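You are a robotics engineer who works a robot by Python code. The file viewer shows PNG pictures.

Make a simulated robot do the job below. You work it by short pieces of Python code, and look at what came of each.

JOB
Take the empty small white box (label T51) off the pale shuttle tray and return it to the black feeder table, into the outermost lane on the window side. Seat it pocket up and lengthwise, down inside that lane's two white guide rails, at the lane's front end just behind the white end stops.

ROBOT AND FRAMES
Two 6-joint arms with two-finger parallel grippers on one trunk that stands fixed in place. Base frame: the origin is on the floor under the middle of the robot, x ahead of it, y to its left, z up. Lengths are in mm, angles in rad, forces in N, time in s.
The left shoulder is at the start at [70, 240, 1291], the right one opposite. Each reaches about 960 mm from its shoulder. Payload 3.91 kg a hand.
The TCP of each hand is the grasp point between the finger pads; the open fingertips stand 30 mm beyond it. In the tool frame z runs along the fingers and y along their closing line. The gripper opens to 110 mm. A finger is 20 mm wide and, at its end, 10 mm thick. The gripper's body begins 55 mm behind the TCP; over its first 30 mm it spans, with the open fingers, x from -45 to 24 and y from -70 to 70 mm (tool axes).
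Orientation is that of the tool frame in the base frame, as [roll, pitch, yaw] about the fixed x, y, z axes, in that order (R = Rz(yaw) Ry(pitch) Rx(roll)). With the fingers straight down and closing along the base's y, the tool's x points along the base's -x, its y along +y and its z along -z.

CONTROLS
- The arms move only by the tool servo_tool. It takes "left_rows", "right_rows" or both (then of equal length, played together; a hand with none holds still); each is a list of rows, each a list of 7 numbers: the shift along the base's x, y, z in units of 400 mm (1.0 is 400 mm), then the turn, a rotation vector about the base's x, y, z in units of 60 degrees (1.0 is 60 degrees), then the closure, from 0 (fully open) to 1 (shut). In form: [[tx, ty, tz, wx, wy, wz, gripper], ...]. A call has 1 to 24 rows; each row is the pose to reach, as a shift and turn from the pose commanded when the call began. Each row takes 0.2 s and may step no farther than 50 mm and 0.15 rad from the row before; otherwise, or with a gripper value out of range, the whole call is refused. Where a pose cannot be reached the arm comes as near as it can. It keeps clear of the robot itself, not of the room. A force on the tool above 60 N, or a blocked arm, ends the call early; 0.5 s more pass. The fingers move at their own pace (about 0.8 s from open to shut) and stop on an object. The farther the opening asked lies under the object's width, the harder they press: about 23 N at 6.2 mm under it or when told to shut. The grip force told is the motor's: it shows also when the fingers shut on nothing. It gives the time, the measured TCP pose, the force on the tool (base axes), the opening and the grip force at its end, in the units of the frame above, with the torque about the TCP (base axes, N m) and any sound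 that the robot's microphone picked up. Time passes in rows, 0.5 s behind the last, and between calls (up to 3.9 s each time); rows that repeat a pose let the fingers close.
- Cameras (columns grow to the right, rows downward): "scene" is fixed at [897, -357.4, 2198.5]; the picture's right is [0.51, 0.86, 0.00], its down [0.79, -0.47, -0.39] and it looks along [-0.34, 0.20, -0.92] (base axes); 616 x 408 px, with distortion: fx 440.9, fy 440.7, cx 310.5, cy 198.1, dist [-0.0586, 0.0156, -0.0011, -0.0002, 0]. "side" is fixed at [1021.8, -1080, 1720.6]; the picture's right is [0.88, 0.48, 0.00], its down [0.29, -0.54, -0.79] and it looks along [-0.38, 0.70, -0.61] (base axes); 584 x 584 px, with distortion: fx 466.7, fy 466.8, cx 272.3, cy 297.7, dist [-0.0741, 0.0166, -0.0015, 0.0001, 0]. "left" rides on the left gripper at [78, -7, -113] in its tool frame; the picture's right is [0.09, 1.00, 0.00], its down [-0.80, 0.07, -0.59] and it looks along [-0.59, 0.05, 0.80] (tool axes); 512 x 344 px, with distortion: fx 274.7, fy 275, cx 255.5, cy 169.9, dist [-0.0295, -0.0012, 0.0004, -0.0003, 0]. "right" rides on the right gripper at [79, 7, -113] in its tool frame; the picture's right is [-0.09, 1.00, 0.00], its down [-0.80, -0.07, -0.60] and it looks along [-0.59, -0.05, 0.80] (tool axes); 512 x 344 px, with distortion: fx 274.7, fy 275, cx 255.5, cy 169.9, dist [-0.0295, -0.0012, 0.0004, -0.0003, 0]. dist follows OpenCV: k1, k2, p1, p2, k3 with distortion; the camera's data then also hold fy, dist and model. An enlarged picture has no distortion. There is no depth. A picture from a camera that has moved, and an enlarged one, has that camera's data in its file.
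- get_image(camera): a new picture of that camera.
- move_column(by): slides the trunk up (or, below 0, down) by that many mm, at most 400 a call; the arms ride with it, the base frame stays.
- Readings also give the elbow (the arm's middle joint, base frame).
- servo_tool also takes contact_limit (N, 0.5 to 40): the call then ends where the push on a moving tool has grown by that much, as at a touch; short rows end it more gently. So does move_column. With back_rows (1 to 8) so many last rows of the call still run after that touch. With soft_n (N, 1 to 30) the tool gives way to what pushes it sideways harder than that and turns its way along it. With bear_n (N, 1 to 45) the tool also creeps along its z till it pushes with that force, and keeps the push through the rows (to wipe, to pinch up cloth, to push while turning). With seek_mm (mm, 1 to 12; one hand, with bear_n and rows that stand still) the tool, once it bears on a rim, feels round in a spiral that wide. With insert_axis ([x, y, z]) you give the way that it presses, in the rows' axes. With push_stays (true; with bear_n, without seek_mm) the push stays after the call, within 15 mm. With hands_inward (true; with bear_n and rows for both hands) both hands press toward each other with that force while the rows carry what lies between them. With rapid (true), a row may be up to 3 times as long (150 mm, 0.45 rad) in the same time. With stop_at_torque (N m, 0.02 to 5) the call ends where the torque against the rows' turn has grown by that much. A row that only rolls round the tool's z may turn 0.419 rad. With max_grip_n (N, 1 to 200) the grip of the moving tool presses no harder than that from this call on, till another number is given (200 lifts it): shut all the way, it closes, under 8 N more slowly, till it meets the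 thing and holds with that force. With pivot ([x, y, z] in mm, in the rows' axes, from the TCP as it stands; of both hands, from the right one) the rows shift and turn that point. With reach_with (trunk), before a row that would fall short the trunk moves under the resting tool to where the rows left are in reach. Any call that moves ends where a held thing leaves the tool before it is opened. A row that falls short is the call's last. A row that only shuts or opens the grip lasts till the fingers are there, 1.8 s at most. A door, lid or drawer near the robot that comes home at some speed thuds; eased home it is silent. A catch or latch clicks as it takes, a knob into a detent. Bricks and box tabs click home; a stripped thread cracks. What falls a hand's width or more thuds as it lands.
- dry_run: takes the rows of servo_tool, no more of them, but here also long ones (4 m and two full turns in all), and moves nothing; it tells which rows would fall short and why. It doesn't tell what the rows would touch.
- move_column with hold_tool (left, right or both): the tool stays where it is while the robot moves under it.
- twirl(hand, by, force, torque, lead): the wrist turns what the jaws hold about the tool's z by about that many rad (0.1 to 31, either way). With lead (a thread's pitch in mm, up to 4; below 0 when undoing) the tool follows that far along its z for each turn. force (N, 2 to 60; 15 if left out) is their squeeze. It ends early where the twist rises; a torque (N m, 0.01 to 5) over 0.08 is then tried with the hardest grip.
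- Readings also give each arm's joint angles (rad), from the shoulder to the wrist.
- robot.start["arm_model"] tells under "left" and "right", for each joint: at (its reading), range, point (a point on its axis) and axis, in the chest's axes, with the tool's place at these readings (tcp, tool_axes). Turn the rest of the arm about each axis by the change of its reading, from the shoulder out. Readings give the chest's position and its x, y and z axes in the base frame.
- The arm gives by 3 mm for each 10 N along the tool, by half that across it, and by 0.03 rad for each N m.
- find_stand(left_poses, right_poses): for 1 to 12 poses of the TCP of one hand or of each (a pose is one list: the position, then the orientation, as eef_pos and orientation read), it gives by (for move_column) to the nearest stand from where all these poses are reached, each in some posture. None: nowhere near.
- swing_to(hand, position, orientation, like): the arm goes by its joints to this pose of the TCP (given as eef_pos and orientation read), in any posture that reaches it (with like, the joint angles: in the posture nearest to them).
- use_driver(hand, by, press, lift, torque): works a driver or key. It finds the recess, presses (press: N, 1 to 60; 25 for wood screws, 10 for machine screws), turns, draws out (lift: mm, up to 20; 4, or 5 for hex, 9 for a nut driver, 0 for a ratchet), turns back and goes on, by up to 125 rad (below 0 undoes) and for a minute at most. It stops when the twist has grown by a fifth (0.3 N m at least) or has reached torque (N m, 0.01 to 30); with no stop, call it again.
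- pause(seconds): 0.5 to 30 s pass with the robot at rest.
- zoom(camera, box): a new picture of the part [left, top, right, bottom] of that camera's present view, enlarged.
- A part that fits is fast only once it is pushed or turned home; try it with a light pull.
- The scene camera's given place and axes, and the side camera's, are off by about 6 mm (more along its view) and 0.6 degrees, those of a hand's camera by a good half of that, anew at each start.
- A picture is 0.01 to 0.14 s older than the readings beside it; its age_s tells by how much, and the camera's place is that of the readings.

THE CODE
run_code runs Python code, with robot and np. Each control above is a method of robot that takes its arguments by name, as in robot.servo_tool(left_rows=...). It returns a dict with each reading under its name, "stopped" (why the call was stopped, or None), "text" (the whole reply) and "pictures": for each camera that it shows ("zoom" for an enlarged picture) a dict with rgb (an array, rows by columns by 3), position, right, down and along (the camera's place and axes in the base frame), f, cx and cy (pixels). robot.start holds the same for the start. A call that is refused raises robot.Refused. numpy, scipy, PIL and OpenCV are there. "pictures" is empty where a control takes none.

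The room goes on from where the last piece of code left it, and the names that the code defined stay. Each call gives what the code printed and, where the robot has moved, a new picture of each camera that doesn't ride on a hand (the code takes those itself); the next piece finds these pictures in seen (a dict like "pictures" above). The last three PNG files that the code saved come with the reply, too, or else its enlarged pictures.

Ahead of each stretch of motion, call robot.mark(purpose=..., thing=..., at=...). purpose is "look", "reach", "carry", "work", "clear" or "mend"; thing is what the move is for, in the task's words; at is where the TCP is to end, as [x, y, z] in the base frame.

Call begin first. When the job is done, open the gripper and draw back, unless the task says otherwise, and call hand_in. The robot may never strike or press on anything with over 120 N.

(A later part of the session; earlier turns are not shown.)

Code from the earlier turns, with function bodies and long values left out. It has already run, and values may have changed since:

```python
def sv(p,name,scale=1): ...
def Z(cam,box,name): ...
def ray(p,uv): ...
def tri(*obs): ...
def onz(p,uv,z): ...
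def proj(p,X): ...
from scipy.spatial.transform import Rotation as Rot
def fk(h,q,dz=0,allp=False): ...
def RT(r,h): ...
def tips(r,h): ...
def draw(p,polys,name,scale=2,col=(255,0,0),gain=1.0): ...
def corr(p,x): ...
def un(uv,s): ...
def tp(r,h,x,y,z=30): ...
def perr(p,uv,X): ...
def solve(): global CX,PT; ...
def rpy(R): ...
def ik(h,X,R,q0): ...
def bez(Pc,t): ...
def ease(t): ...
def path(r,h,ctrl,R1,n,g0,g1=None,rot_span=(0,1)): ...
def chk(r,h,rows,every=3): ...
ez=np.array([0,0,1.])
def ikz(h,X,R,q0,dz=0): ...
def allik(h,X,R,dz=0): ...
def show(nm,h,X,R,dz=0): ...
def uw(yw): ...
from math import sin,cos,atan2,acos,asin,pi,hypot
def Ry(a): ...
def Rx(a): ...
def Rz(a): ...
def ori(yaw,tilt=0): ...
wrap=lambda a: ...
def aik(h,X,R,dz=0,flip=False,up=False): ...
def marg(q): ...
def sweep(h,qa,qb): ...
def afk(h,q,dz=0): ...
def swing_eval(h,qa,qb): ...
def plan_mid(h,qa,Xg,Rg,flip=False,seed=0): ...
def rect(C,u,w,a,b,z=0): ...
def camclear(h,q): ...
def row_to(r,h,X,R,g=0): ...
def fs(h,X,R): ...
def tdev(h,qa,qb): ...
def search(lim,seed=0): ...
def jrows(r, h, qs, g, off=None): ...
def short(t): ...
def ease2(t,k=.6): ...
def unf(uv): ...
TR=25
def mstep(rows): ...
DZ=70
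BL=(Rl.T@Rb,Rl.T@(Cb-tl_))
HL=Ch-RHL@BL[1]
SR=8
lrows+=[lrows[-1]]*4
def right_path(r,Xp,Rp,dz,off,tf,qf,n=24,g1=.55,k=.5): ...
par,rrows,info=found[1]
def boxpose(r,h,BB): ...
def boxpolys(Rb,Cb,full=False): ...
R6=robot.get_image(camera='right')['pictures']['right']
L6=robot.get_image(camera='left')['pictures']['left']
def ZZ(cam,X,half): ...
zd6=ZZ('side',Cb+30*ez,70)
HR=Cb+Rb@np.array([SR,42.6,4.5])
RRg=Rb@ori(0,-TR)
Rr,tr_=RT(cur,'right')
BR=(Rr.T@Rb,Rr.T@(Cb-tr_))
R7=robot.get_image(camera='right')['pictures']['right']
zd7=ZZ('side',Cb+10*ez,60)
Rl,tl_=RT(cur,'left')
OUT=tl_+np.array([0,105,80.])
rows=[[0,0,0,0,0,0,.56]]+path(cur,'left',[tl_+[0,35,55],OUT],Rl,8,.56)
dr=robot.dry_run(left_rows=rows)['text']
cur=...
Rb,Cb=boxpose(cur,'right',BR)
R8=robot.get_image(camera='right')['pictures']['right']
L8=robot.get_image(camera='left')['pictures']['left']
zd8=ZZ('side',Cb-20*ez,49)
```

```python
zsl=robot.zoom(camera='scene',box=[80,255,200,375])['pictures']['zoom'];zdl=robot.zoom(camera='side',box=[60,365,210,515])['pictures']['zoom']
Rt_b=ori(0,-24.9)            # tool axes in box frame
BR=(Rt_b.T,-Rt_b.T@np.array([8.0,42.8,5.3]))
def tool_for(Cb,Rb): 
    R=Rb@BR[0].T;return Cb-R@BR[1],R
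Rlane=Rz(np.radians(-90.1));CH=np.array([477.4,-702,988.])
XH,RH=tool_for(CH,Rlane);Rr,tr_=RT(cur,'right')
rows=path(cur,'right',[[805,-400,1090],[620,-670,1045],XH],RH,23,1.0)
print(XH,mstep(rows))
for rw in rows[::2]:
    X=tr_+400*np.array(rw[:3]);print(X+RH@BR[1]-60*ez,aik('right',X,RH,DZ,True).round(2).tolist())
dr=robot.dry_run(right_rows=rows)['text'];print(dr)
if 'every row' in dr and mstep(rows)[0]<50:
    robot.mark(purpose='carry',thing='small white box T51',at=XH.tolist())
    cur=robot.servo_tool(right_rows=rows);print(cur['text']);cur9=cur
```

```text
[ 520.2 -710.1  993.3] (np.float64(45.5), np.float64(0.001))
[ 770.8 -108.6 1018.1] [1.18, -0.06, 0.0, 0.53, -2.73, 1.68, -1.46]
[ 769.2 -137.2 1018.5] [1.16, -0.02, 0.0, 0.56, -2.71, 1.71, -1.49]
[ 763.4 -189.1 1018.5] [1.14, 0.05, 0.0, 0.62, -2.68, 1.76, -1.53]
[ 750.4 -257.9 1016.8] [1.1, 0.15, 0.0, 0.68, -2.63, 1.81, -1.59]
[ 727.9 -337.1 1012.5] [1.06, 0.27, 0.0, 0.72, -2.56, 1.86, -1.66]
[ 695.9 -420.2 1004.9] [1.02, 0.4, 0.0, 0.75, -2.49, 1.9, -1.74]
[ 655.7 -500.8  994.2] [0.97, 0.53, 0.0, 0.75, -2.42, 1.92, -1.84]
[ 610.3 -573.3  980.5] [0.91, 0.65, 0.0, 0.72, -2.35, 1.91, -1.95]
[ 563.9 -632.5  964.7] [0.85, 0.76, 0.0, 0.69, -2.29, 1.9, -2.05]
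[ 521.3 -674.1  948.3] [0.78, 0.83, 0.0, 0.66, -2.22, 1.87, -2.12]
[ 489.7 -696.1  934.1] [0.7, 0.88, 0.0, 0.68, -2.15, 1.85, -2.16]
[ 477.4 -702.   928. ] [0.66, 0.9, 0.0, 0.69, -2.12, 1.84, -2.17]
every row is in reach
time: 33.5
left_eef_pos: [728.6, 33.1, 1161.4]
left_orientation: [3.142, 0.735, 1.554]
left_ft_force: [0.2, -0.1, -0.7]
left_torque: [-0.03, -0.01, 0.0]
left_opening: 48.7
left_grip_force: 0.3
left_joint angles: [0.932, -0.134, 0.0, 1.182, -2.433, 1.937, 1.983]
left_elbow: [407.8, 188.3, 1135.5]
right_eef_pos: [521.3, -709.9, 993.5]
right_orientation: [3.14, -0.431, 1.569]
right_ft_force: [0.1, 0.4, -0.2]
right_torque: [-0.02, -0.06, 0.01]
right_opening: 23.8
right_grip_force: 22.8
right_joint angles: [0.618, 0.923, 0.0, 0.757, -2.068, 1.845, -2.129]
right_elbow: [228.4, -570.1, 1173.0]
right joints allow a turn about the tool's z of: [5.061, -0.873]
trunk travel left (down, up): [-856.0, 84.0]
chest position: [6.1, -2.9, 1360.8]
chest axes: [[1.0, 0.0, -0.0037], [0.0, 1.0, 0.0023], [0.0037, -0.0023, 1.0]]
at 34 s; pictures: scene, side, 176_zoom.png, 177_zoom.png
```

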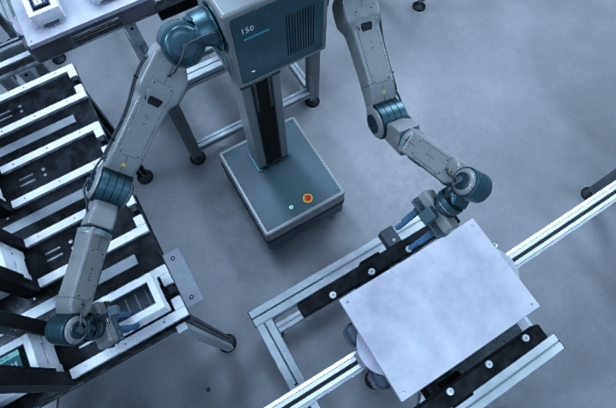

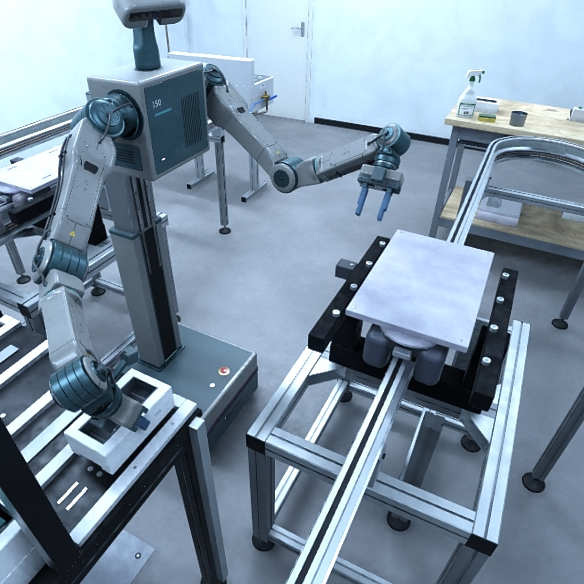

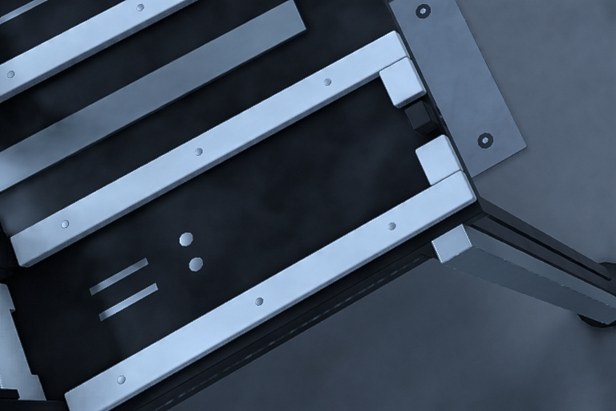

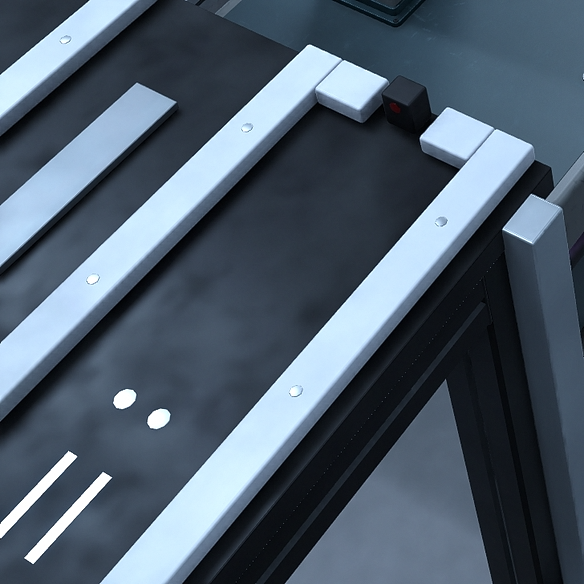

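```python
zslc,zdlc=corr(zsl,CX['scene']),corr(zdl,CX['side'])
for nm,s,d in(('n1',(327.5,82),(247,127)),('n2',(199,151.5),(93,279)),('f1',(392,226),(441,221)),('f2',(259,301),(295.5,391)),('dot1',(186,239),(124.5,398.5)),('dot2',(195.5,264),(158,418.5))):
    print(nm,tri((zslc,s),(zdlc,d)))
print('n3',onz(zslc,(65,224),912.3),'f3',onz(zslc,(121.5,380),912.3))
Rb,Cb=boxpose(cur,'right',BR);print(Cb,np.degrees(rpy(Rb)))
def boxpolys(Rb,Cb,full=True):
    f=lambda a,b,z:np.array([Cb+Rb@np.array([s*a,t*b,z]) for s,t in[(-1,-1),(-1,1),(1,1),(1,-1)]])
    return [f(98.5,55,0),f(79.5,33.5,0)]+([f(98.5,55,-60)] if full else [])
def rz(x0,x1,y0,y1,z): return np.array([[x0,y0,z],[x1,y0,z],[x1,y1,z],[x0,y1,z]],float)
LANE=[rz(391,419.5,-568,-820,911),rz(535.5,564,-568,-820,911),rz(419.5,456,-568,-597.5,911),rz(499,535.5,-568,-597.5,911)]
R9=robot.get_image(camera='right')['pictures']['right']
zs9=robot.zoom(camera='scene',box=[95,262,200,345])['pictures']['zoom'];zd9=robot.zoom(camera='side',box=[60,355,205,500])['pictures']['zoom']
draw(corr(R9,CX['right']),boxpolys(Rb,Cb,False)+LANE,'a.png',3,gain=1.2);draw(corr(zs9,CX['scene']),boxpolys(Rb,Cb)+LANE,'b.png',2.5);draw(corr(zd9,CX['side']),boxpolys(Rb,Cb)+LANE,'c.png',2)
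```

```text
n1 (array([ 405.4, -639.8,  912.5]), [0.1, 0.1])
n2 (array([ 404.9, -759.7,  911.7]), [0.1, 0.1])
f1 (array([ 549.3, -639.8,  912.7]), [0.1, 0.1])
f2 (array([ 548.8, -760. ,  912.3]), [0.0, 0.0])
dot1 (array([ 465. , -799.8,  898.3]), [0.1, 0.1])
dot2 (array([ 488.9, -800.1,  898.4]), [0.1, 0.1])
n3 [ 405.1 -879.7  912.3] f3 [ 549.5 -879.9  912.3]
[ 478.5 -701.8  988.1] [  0.1  -0.2 -90.1]
at 34 s; pictures: a.png, b.png, c.png
```

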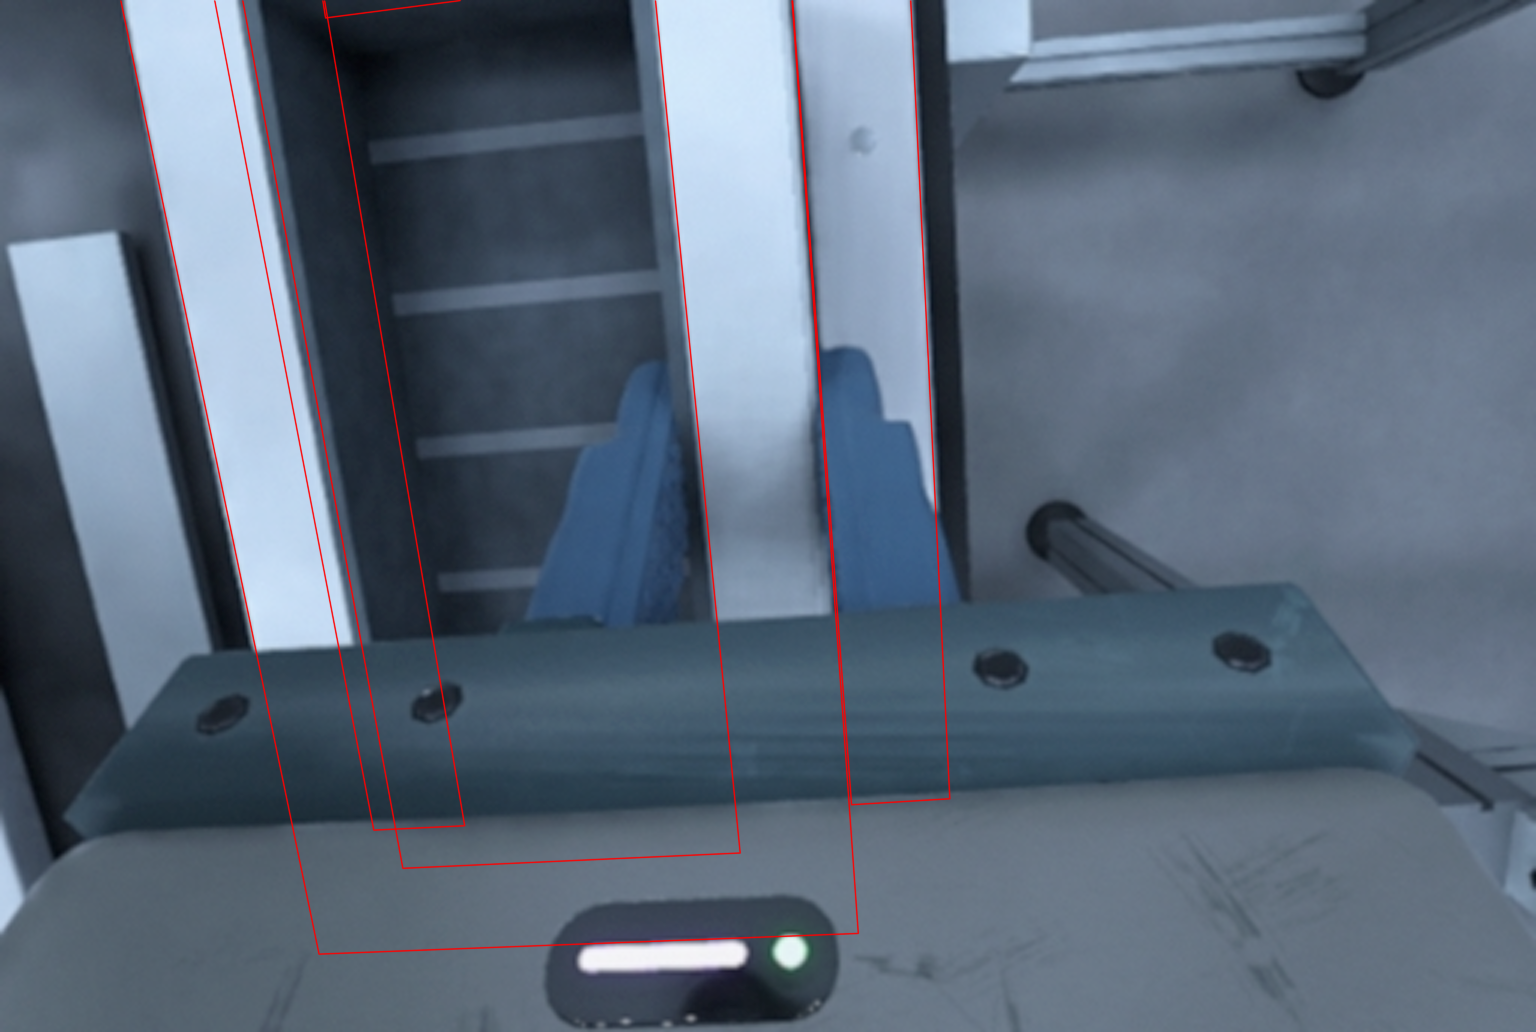

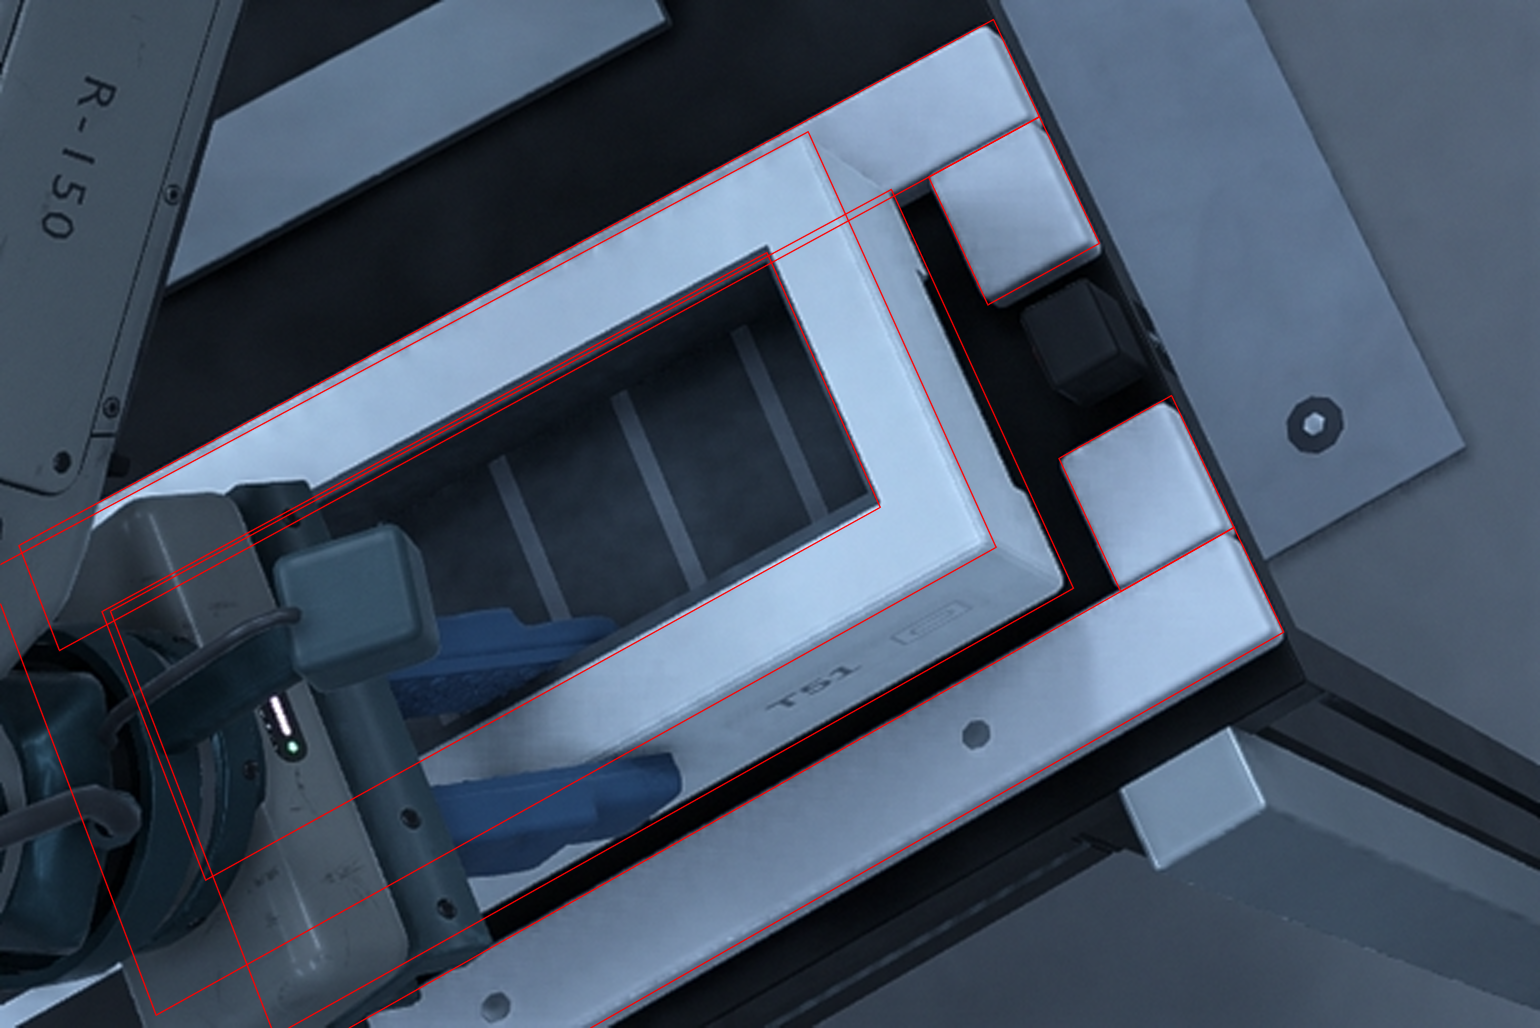

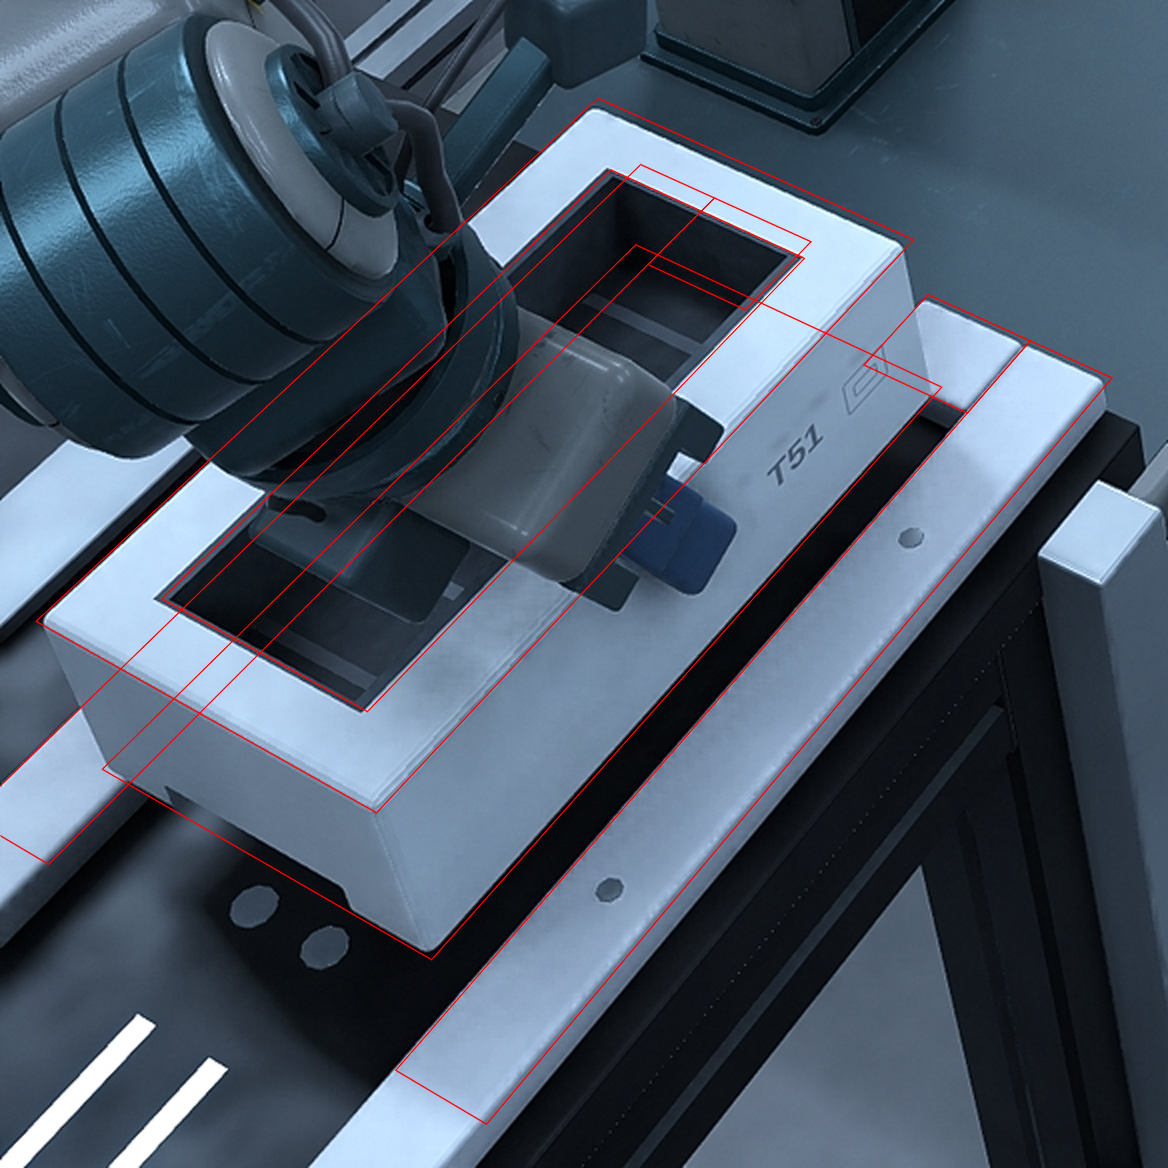

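```python
s9,d9=corr(zs9,CX['scene']),corr(zd9,CX['side'])
A_,e1=tri((s9,un((767,246),2.5)),(d9,un((608,170),2)));B_,e2=tri((s9,un((879,502),2.5)),(d9,un((799,257),2)))
zt=(A_[2]+B_[2])/2;C_=onz(d9,un((362,712),2),zt);D_=onz(d9,un((153,599),2),zt)
print(A_,e1,B_,e2,C_,D_);Cm=(A_+B_+C_+D_)/4;ax=C_+D_-A_-B_;print(Cm,np.degrees(atan2(ax[1],ax[0])))
print('bottom front corner',tri((s9,un((1064,586),2.5)),(d9,un((932,394),2))))
print('screw in hand cam',onz(corr(R9,CX['right']),un((863,140),3),912.5))
```

```text
[ 443.6 -621.8  986.3] [0.1, 0.1] [ 510.7 -622.4  987.3] [0.2, 0.2] [ 509.8 -781.4  986.8] [ 442.1 -781.7  986.8]
[ 476.5 -701.8  986.8] -90.4234448746232
bottom front corner (array([ 531.8, -605.7,  925.7]), [0.1, 0.1])
screw in hand cam [ 550.1 -639.9  912.5]
at 34 s; pictures: none, as the robot has not moved
```

```python
dzs=[-1.5,-5,-9.5,-14,-18.5,-22.5,-25,-26.5,-27.5,-28.3,-29.1,-29.9,-30.7,-31.5]
fr=[.25,.65,.95]+[1]*11
rows=[[.6*f/400,4.0*f/400,dz/400,0,0,.3*f/60,1.0] for dz,f in zip(dzs,fr)]
print(robot.dry_run(right_rows=rows)['text'])
robot.mark(purpose='carry',thing='small white box T51',at=(np.array(cur['right_eef_pos'])+[.6,4,-28]).tolist())
cur=robot.servo_tool(right_rows=rows,contact_limit=4);print(cur['text']);cur10=cur
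Rb,Cb=boxpose(cur,'right',BR);Cb=Cb+[-2,0,-1.3];print(Cb,np.degrees(rpy(Rb)))
R10=robot.get_image(camera='right')['pictures']['right']
zs10=robot.zoom(camera='scene',box=[95,262,200,345])['pictures']['zoom'];zd10=robot.zoom(camera='side',box=[60,355,205,500])['pictures']['zoom']
draw(corr(R10,CX['right']),[],'a.png',2,gain=1.2);draw(corr(zs10,CX['scene']),[],'b.png',2.5);draw(corr(zd10,CX['side']),[],'c.png',2)
```

```text
every row is in reach
time: 36.8
left_eef_pos: [728.4, 32.9, 1161.4]
left_orientation: [3.142, 0.735, 1.554]
left_ft_force: [0.1, 0.7, 0.4]
left_torque: [-0.03, -0.02, 0.02]
left_opening: 48.7
left_grip_force: 0.1
left_joint angles: [0.932, -0.136, 0.0, 1.182, -2.433, 1.936, 1.983]
left_elbow: [408.0, 184.7, 1137.3]
right_eef_pos: [519.9, -705.0, 966.3]
right_orientation: [-3.141, -0.432, 1.575]
right_ft_force: [0.7, -0.6, 1.0]
right_torque: [0.07, 0.15, -0.05]
right_opening: 23.8
right_grip_force: 23.4
right_joint angles: [0.618, 0.894, 0.0, 0.703, -2.1, 1.808, -2.173]
right_elbow: [231.9, -558.2, 1164.6]
right joints allow a turn about the tool's z of: [5.061, -0.698]
trunk travel left (down, up): [-857.0, 83.0]
chest position: [5.9, -2.5, 1360.7]
chest axes: [[1.0, 0.0, -0.0035], [0.0, 1.0, 0.002], [0.0035, -0.002, 1.0]]
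stopped in row 14 (right hand): the force on the tool changed by as much as was asked; the commanded pose now lies on the row's line, as far along as the tool got
[ 475.1 -697.2  959.7] [ -0.   -0.1 -89.7]
at 37 s; pictures: scene, side, a.png, b.png, c.png
```

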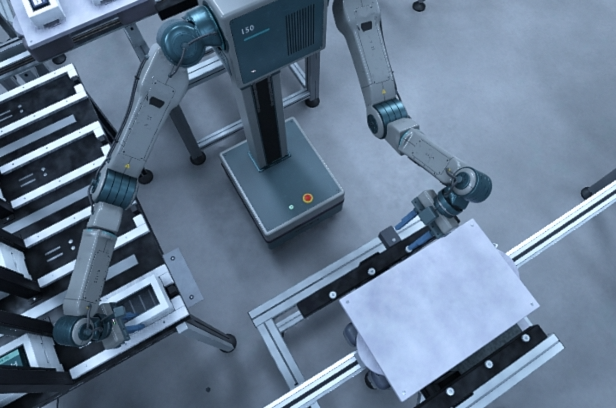

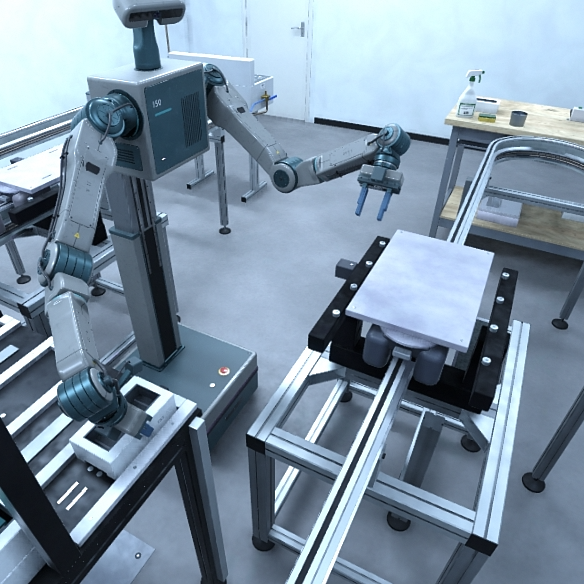

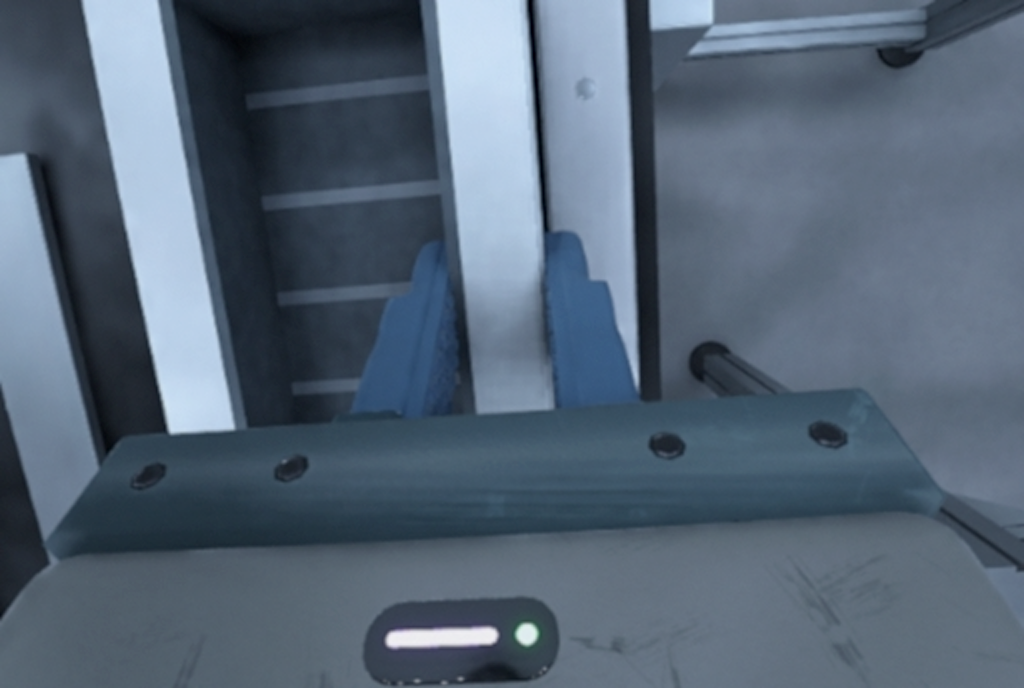

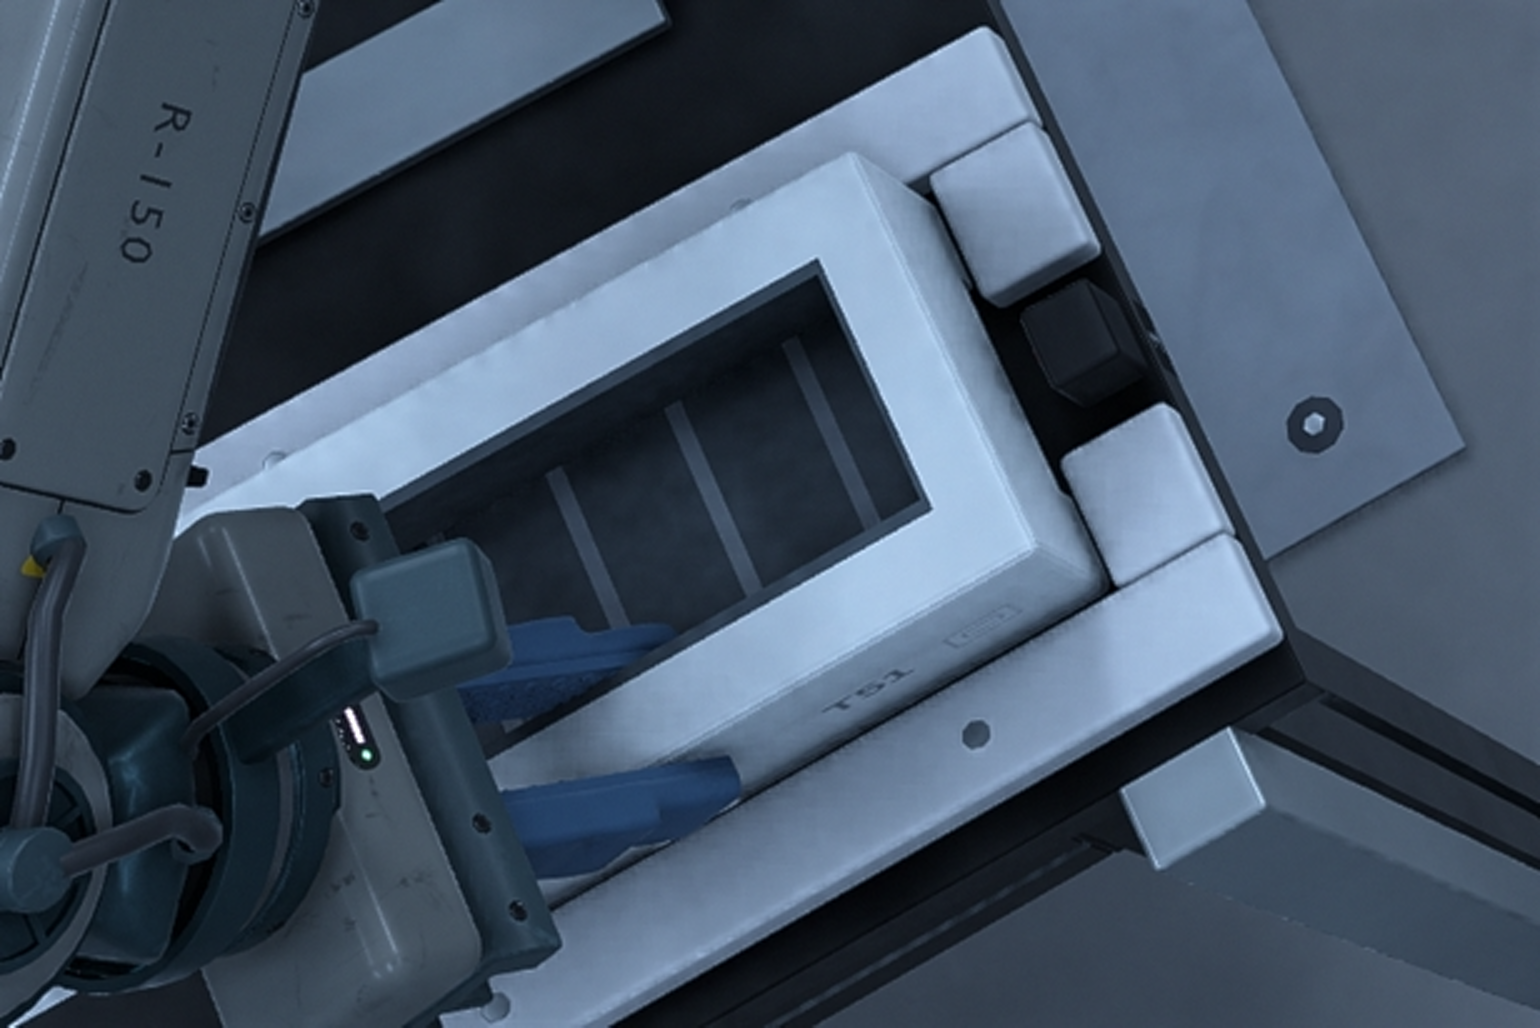

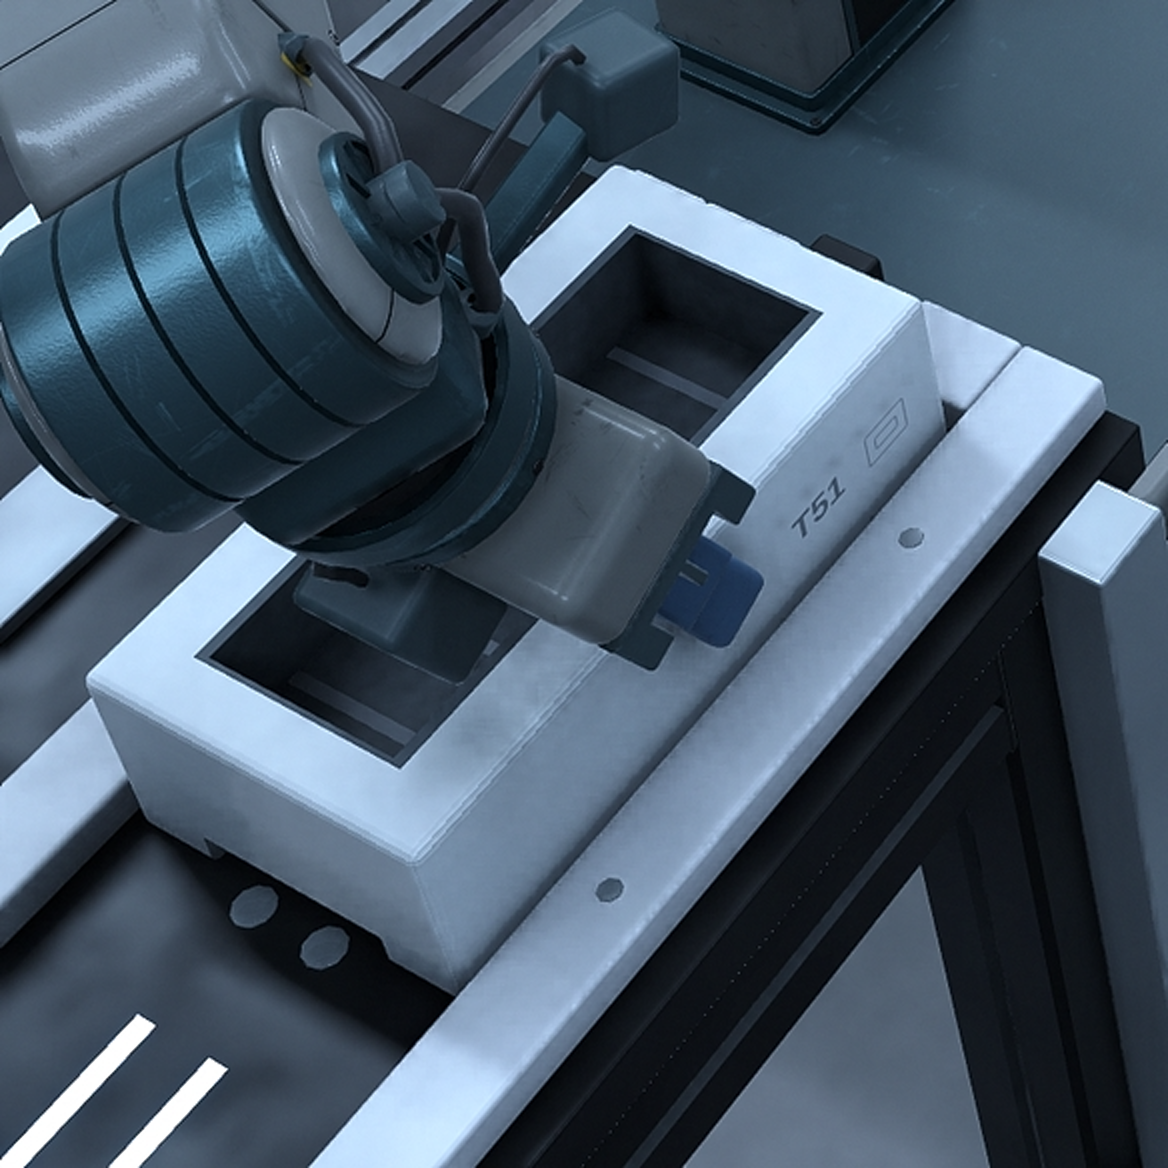

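```python
Rr,tr_=RT(cur,'right');OUT=tr_+np.array([55,25,125.]);RO=Ry(np.radians(-14))@ori(-90,-18)
rows=path(cur,'right',[tr_+[0,-5,70],tr_+[0,0,100],OUT],RO,10,.55,rot_span=(.3,1))
for rw in rows:
    if rw[2]*400>65: rw[6]=0.0
rows=[[0,0,0,0,0,0,.55]]+rows
for rw in rows: print(400*np.array(rw[:3]),rw[6],aik('right',tr_+400*np.array(rw[:3]),Rot.from_rotvec(np.array(rw[3:6])*pi/3).as_matrix()@Rr,DZ,True).round(2).tolist())
dr=robot.dry_run(right_rows=rows)['text'];print(dr)
if 'every row' in dr:
    robot.mark(purpose='clear',thing='small white box T51',at=OUT.tolist())
    cur=robot.servo_tool(right_rows=rows);print(cur['text'])
zs11=robot.zoom(camera='scene',box=[95,262,200,345])['pictures']['zoom'];zd11=robot.zoom(camera='side',box=[60,355,205,500])['pictures']['zoom']
R11=robot.get_image(camera='right')['pictures']['right']
draw(R11,[],'a.png',2,gain=1.2);draw(zs11,[],'b.png',2.5);draw(zd11,[],'c.png',2)
```

```text
[0 0 0] 0.55 [0.65, 0.88, 0.0, 0.66, -2.14, 1.8, -2.2]
[ 0.  -0.3  4.3] 0.55 [0.65, 0.88, 0.0, 0.67, -2.13, 1.81, -2.19]
[ 0.  -1.  15.9] 0.55 [0.65, 0.89, 0.0, 0.69, -2.12, 1.83, -2.17]
[ 0.3 -1.6 32.9] 0.55 [0.65, 0.91, 0.0, 0.73, -2.1, 1.86, -2.15]
[ 1.5 -1.5 53.7] 0.55 [0.64, 0.93, 0.0, 0.79, -2.06, 1.87, -2.11]
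[ 5.7  0.6 75.7] 0.0 [0.6, 0.97, 0.0, 0.89, -1.99, 1.85, -2.06]
[15.2  5.7 95.5] 0.0 [0.58, 0.99, 0.0, 0.96, -1.96, 1.82, -2.02]
[ 28.7  12.6 109.6] 0.0 [0.59, 0.99, 0.0, 1.0, -1.95, 1.79, -1.99]
[ 41.9  18.9 118.4] 0.0 [0.6, 0.98, 0.0, 1.03, -1.96, 1.77, -1.97]
[ 51.4  23.4 123.3] 0.0 [0.61, 0.97, 0.0, 1.04, -1.97, 1.75, -1.96]
[ 55.  25. 125.] 0.0 [0.62, 0.97, 0.0, 1.05, -1.98, 1.75, -1.96]
every row is in reach
time: 40.9
left_eef_pos: [728.3, 33.3, 1161.6]
left_orientation: [3.142, 0.735, 1.554]
left_ft_force: [0.2, -1.0, -1.2]
left_torque: [0.0, 0.03, -0.01]
left_opening: 48.7
left_grip_force: 0.1
left_joint angles: [0.932, -0.136, 0.0, 1.182, -2.433, 1.937, 1.983]
left_elbow: [408.9, 184.3, 1136.0]
right_eef_pos: [574.3, -680.9, 1088.3]
right_orientation: [2.884, -0.306, 1.654]
right_ft_force: [0.4, -0.3, 0.7]
right_torque: [0.0, -0.01, 0.0]
right_opening: 109.8
right_grip_force: 0.0
right_joint angles: [0.593, 0.983, 0.0, 1.077, -1.95, 1.742, -1.948]
right_elbow: [215.0, -582.4, 1182.9]
right joints allow a turn about the tool's z of: [4.887, -1.047]
trunk travel left (down, up): [-857.0, 83.0]
chest position: [5.8, -2.5, 1360.8]
chest axes: [[1.0, 0.0, -0.0034], [0.0, 1.0, 0.002], [0.0034, -0.002, 1.0]]
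at 41 s; pictures: scene, side, a.png, b.png, c.png
```

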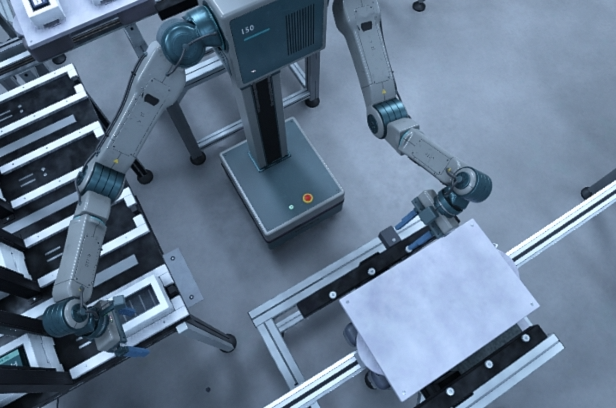

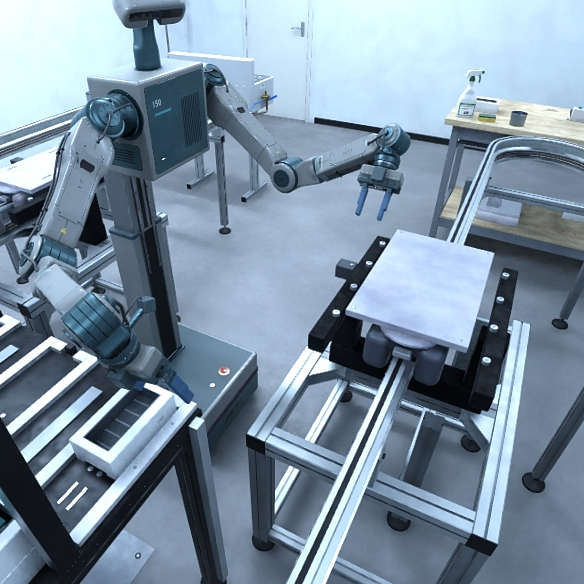

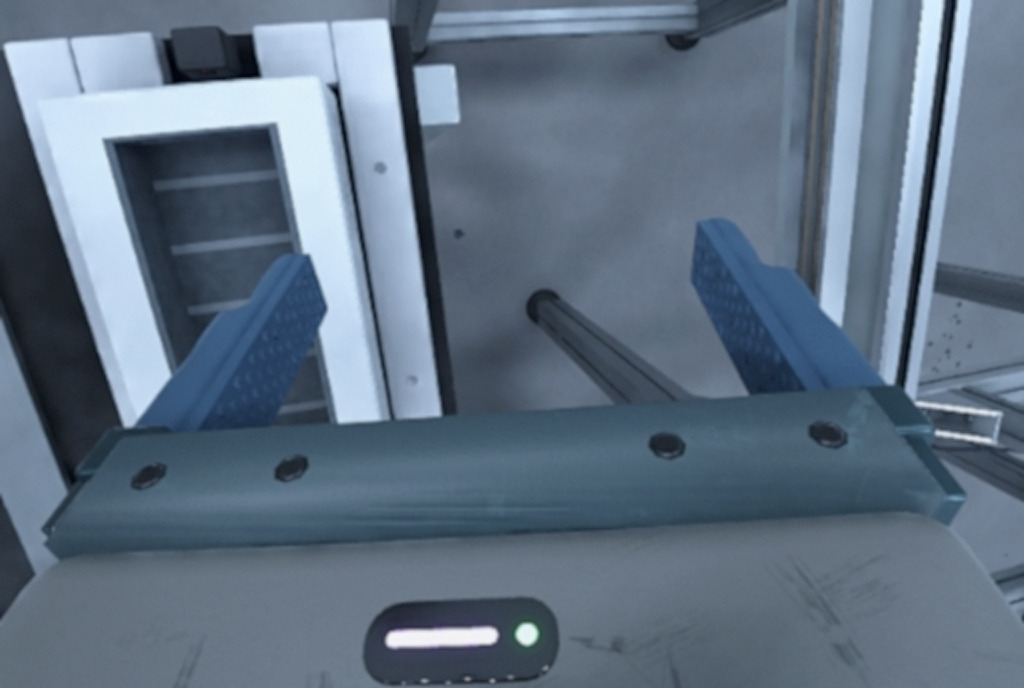

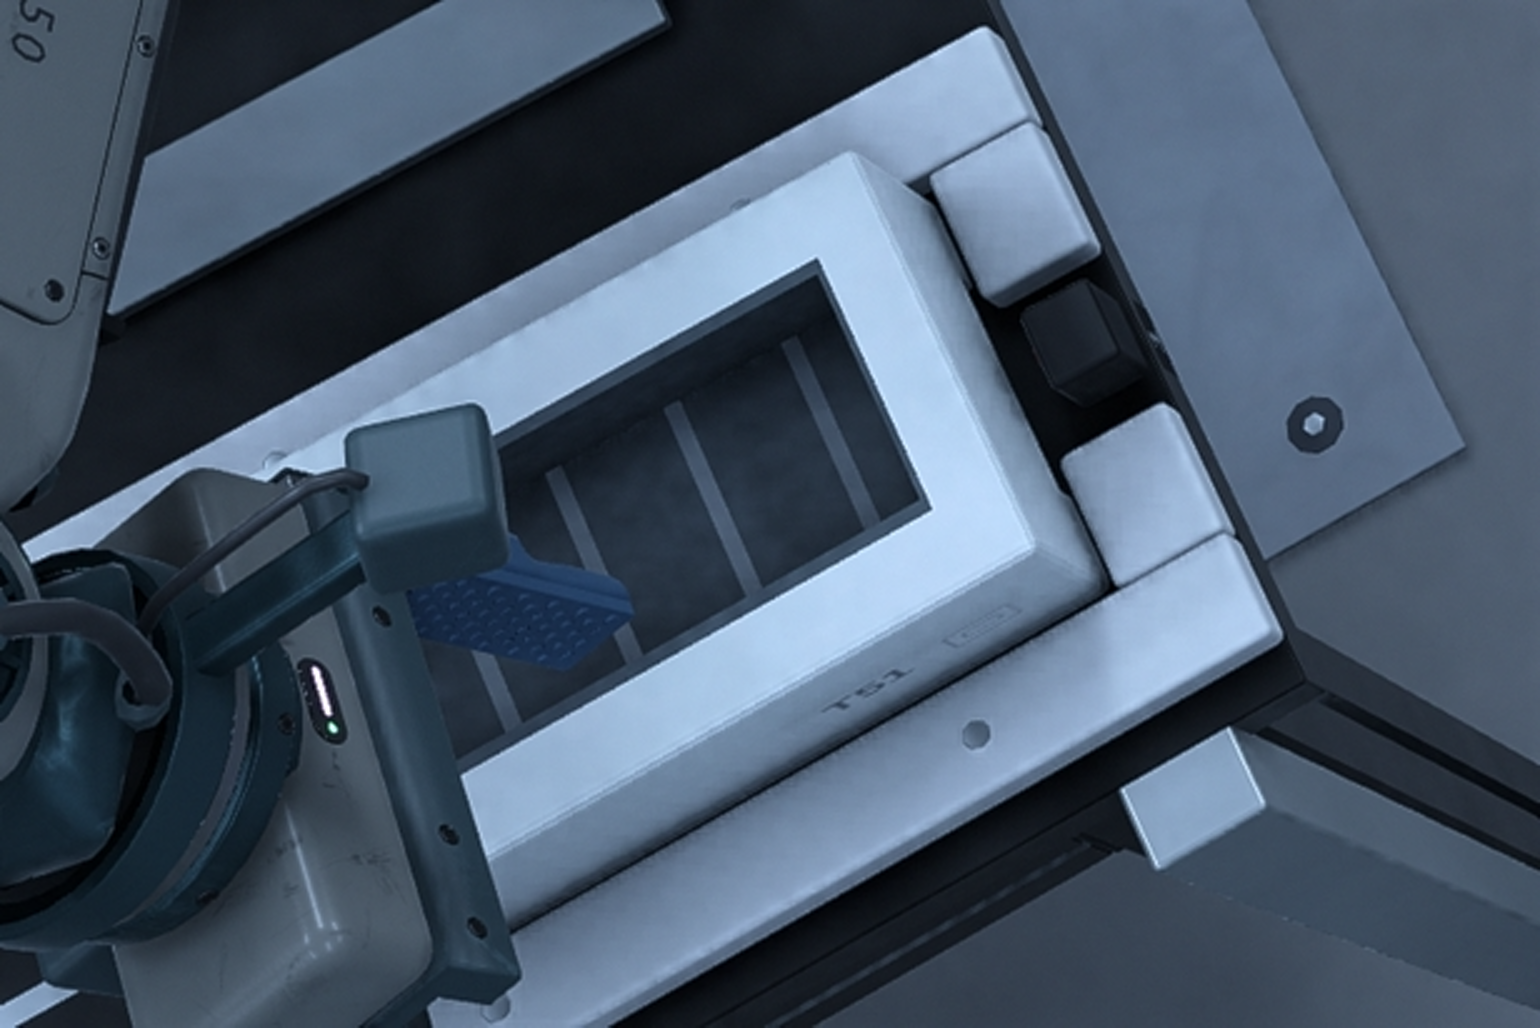

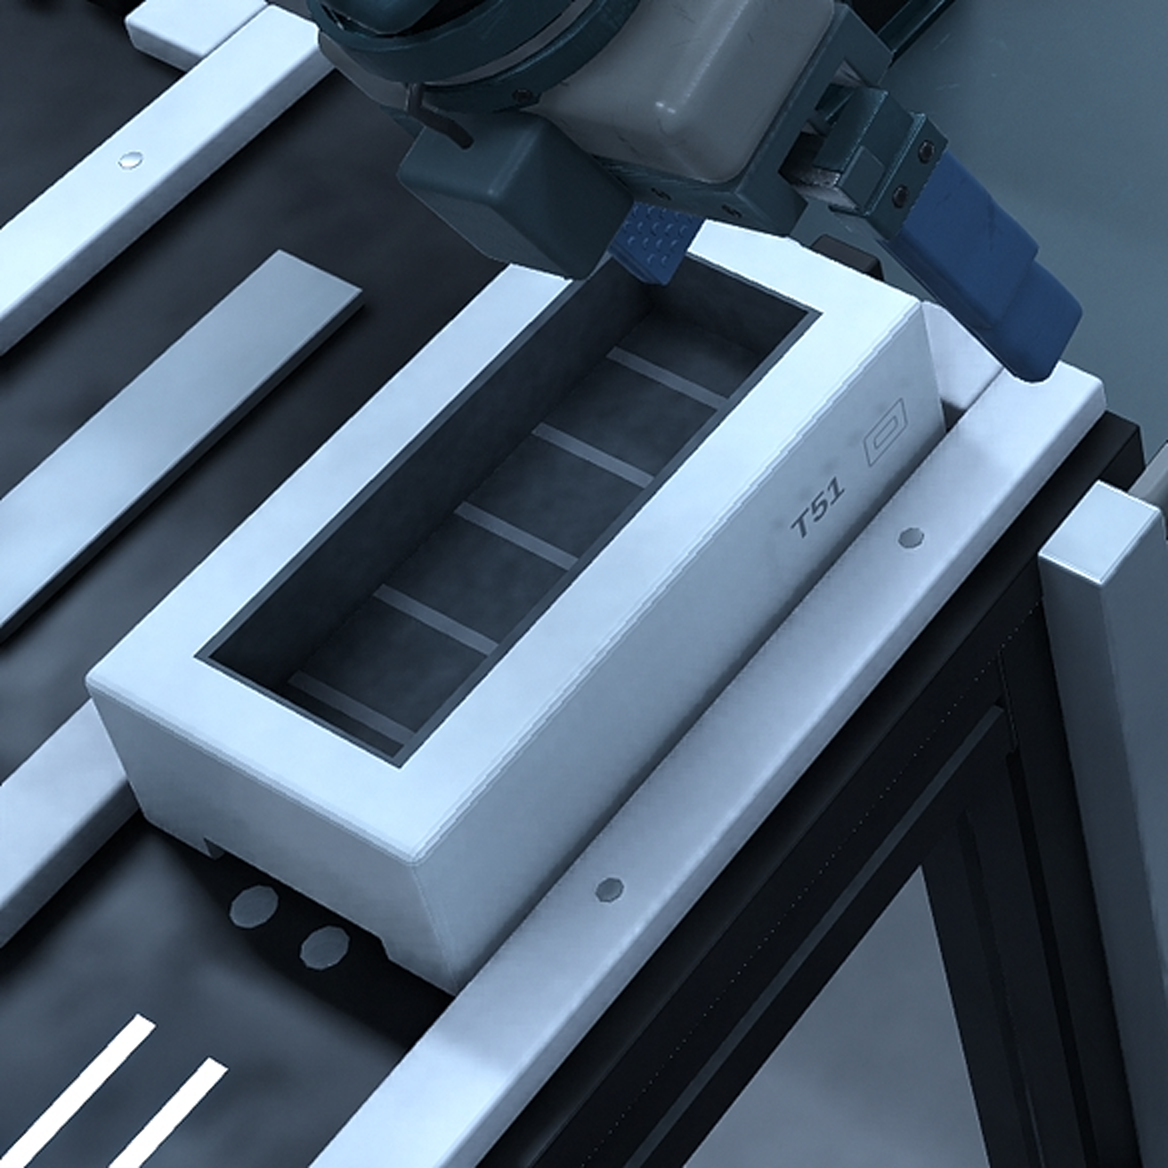

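```python
s9,d9=corr(zs11,CX['scene']),corr(zd11,CX['side'])
B_,e=tri((s9,un((931,509),2.5)),(d9,un((823,314),2)));zt=B_[2]
A_=onz(s9,un((818,259),2.5),zt);C_=onz(d9,un((401,768),2),zt);D_=onz(d9,un((193,657),2),zt)
Cm=(A_+B_+C_+D_)/4;ax=C_+D_-A_-B_;print(A_,B_,C_,D_,'centre',Cm,'yaw',np.degrees(atan2(ax[1],ax[0])),'gap to stops',-597.8-(Cm[1]+97.5))
```

```text
[ 442.6 -618.4  960.2] [ 510.1 -618.4  960.2] [ 510.8 -777.7  960.2] [ 442.8 -778.5  960.2] centre [ 476.6 -698.2  960.2] yaw -89.84122306240833 gap to stops 2.9319006088253445
at 41 s; pictures: none, as the robot has not moved
```

Request:
hand_in()

```text
Handed in.
```

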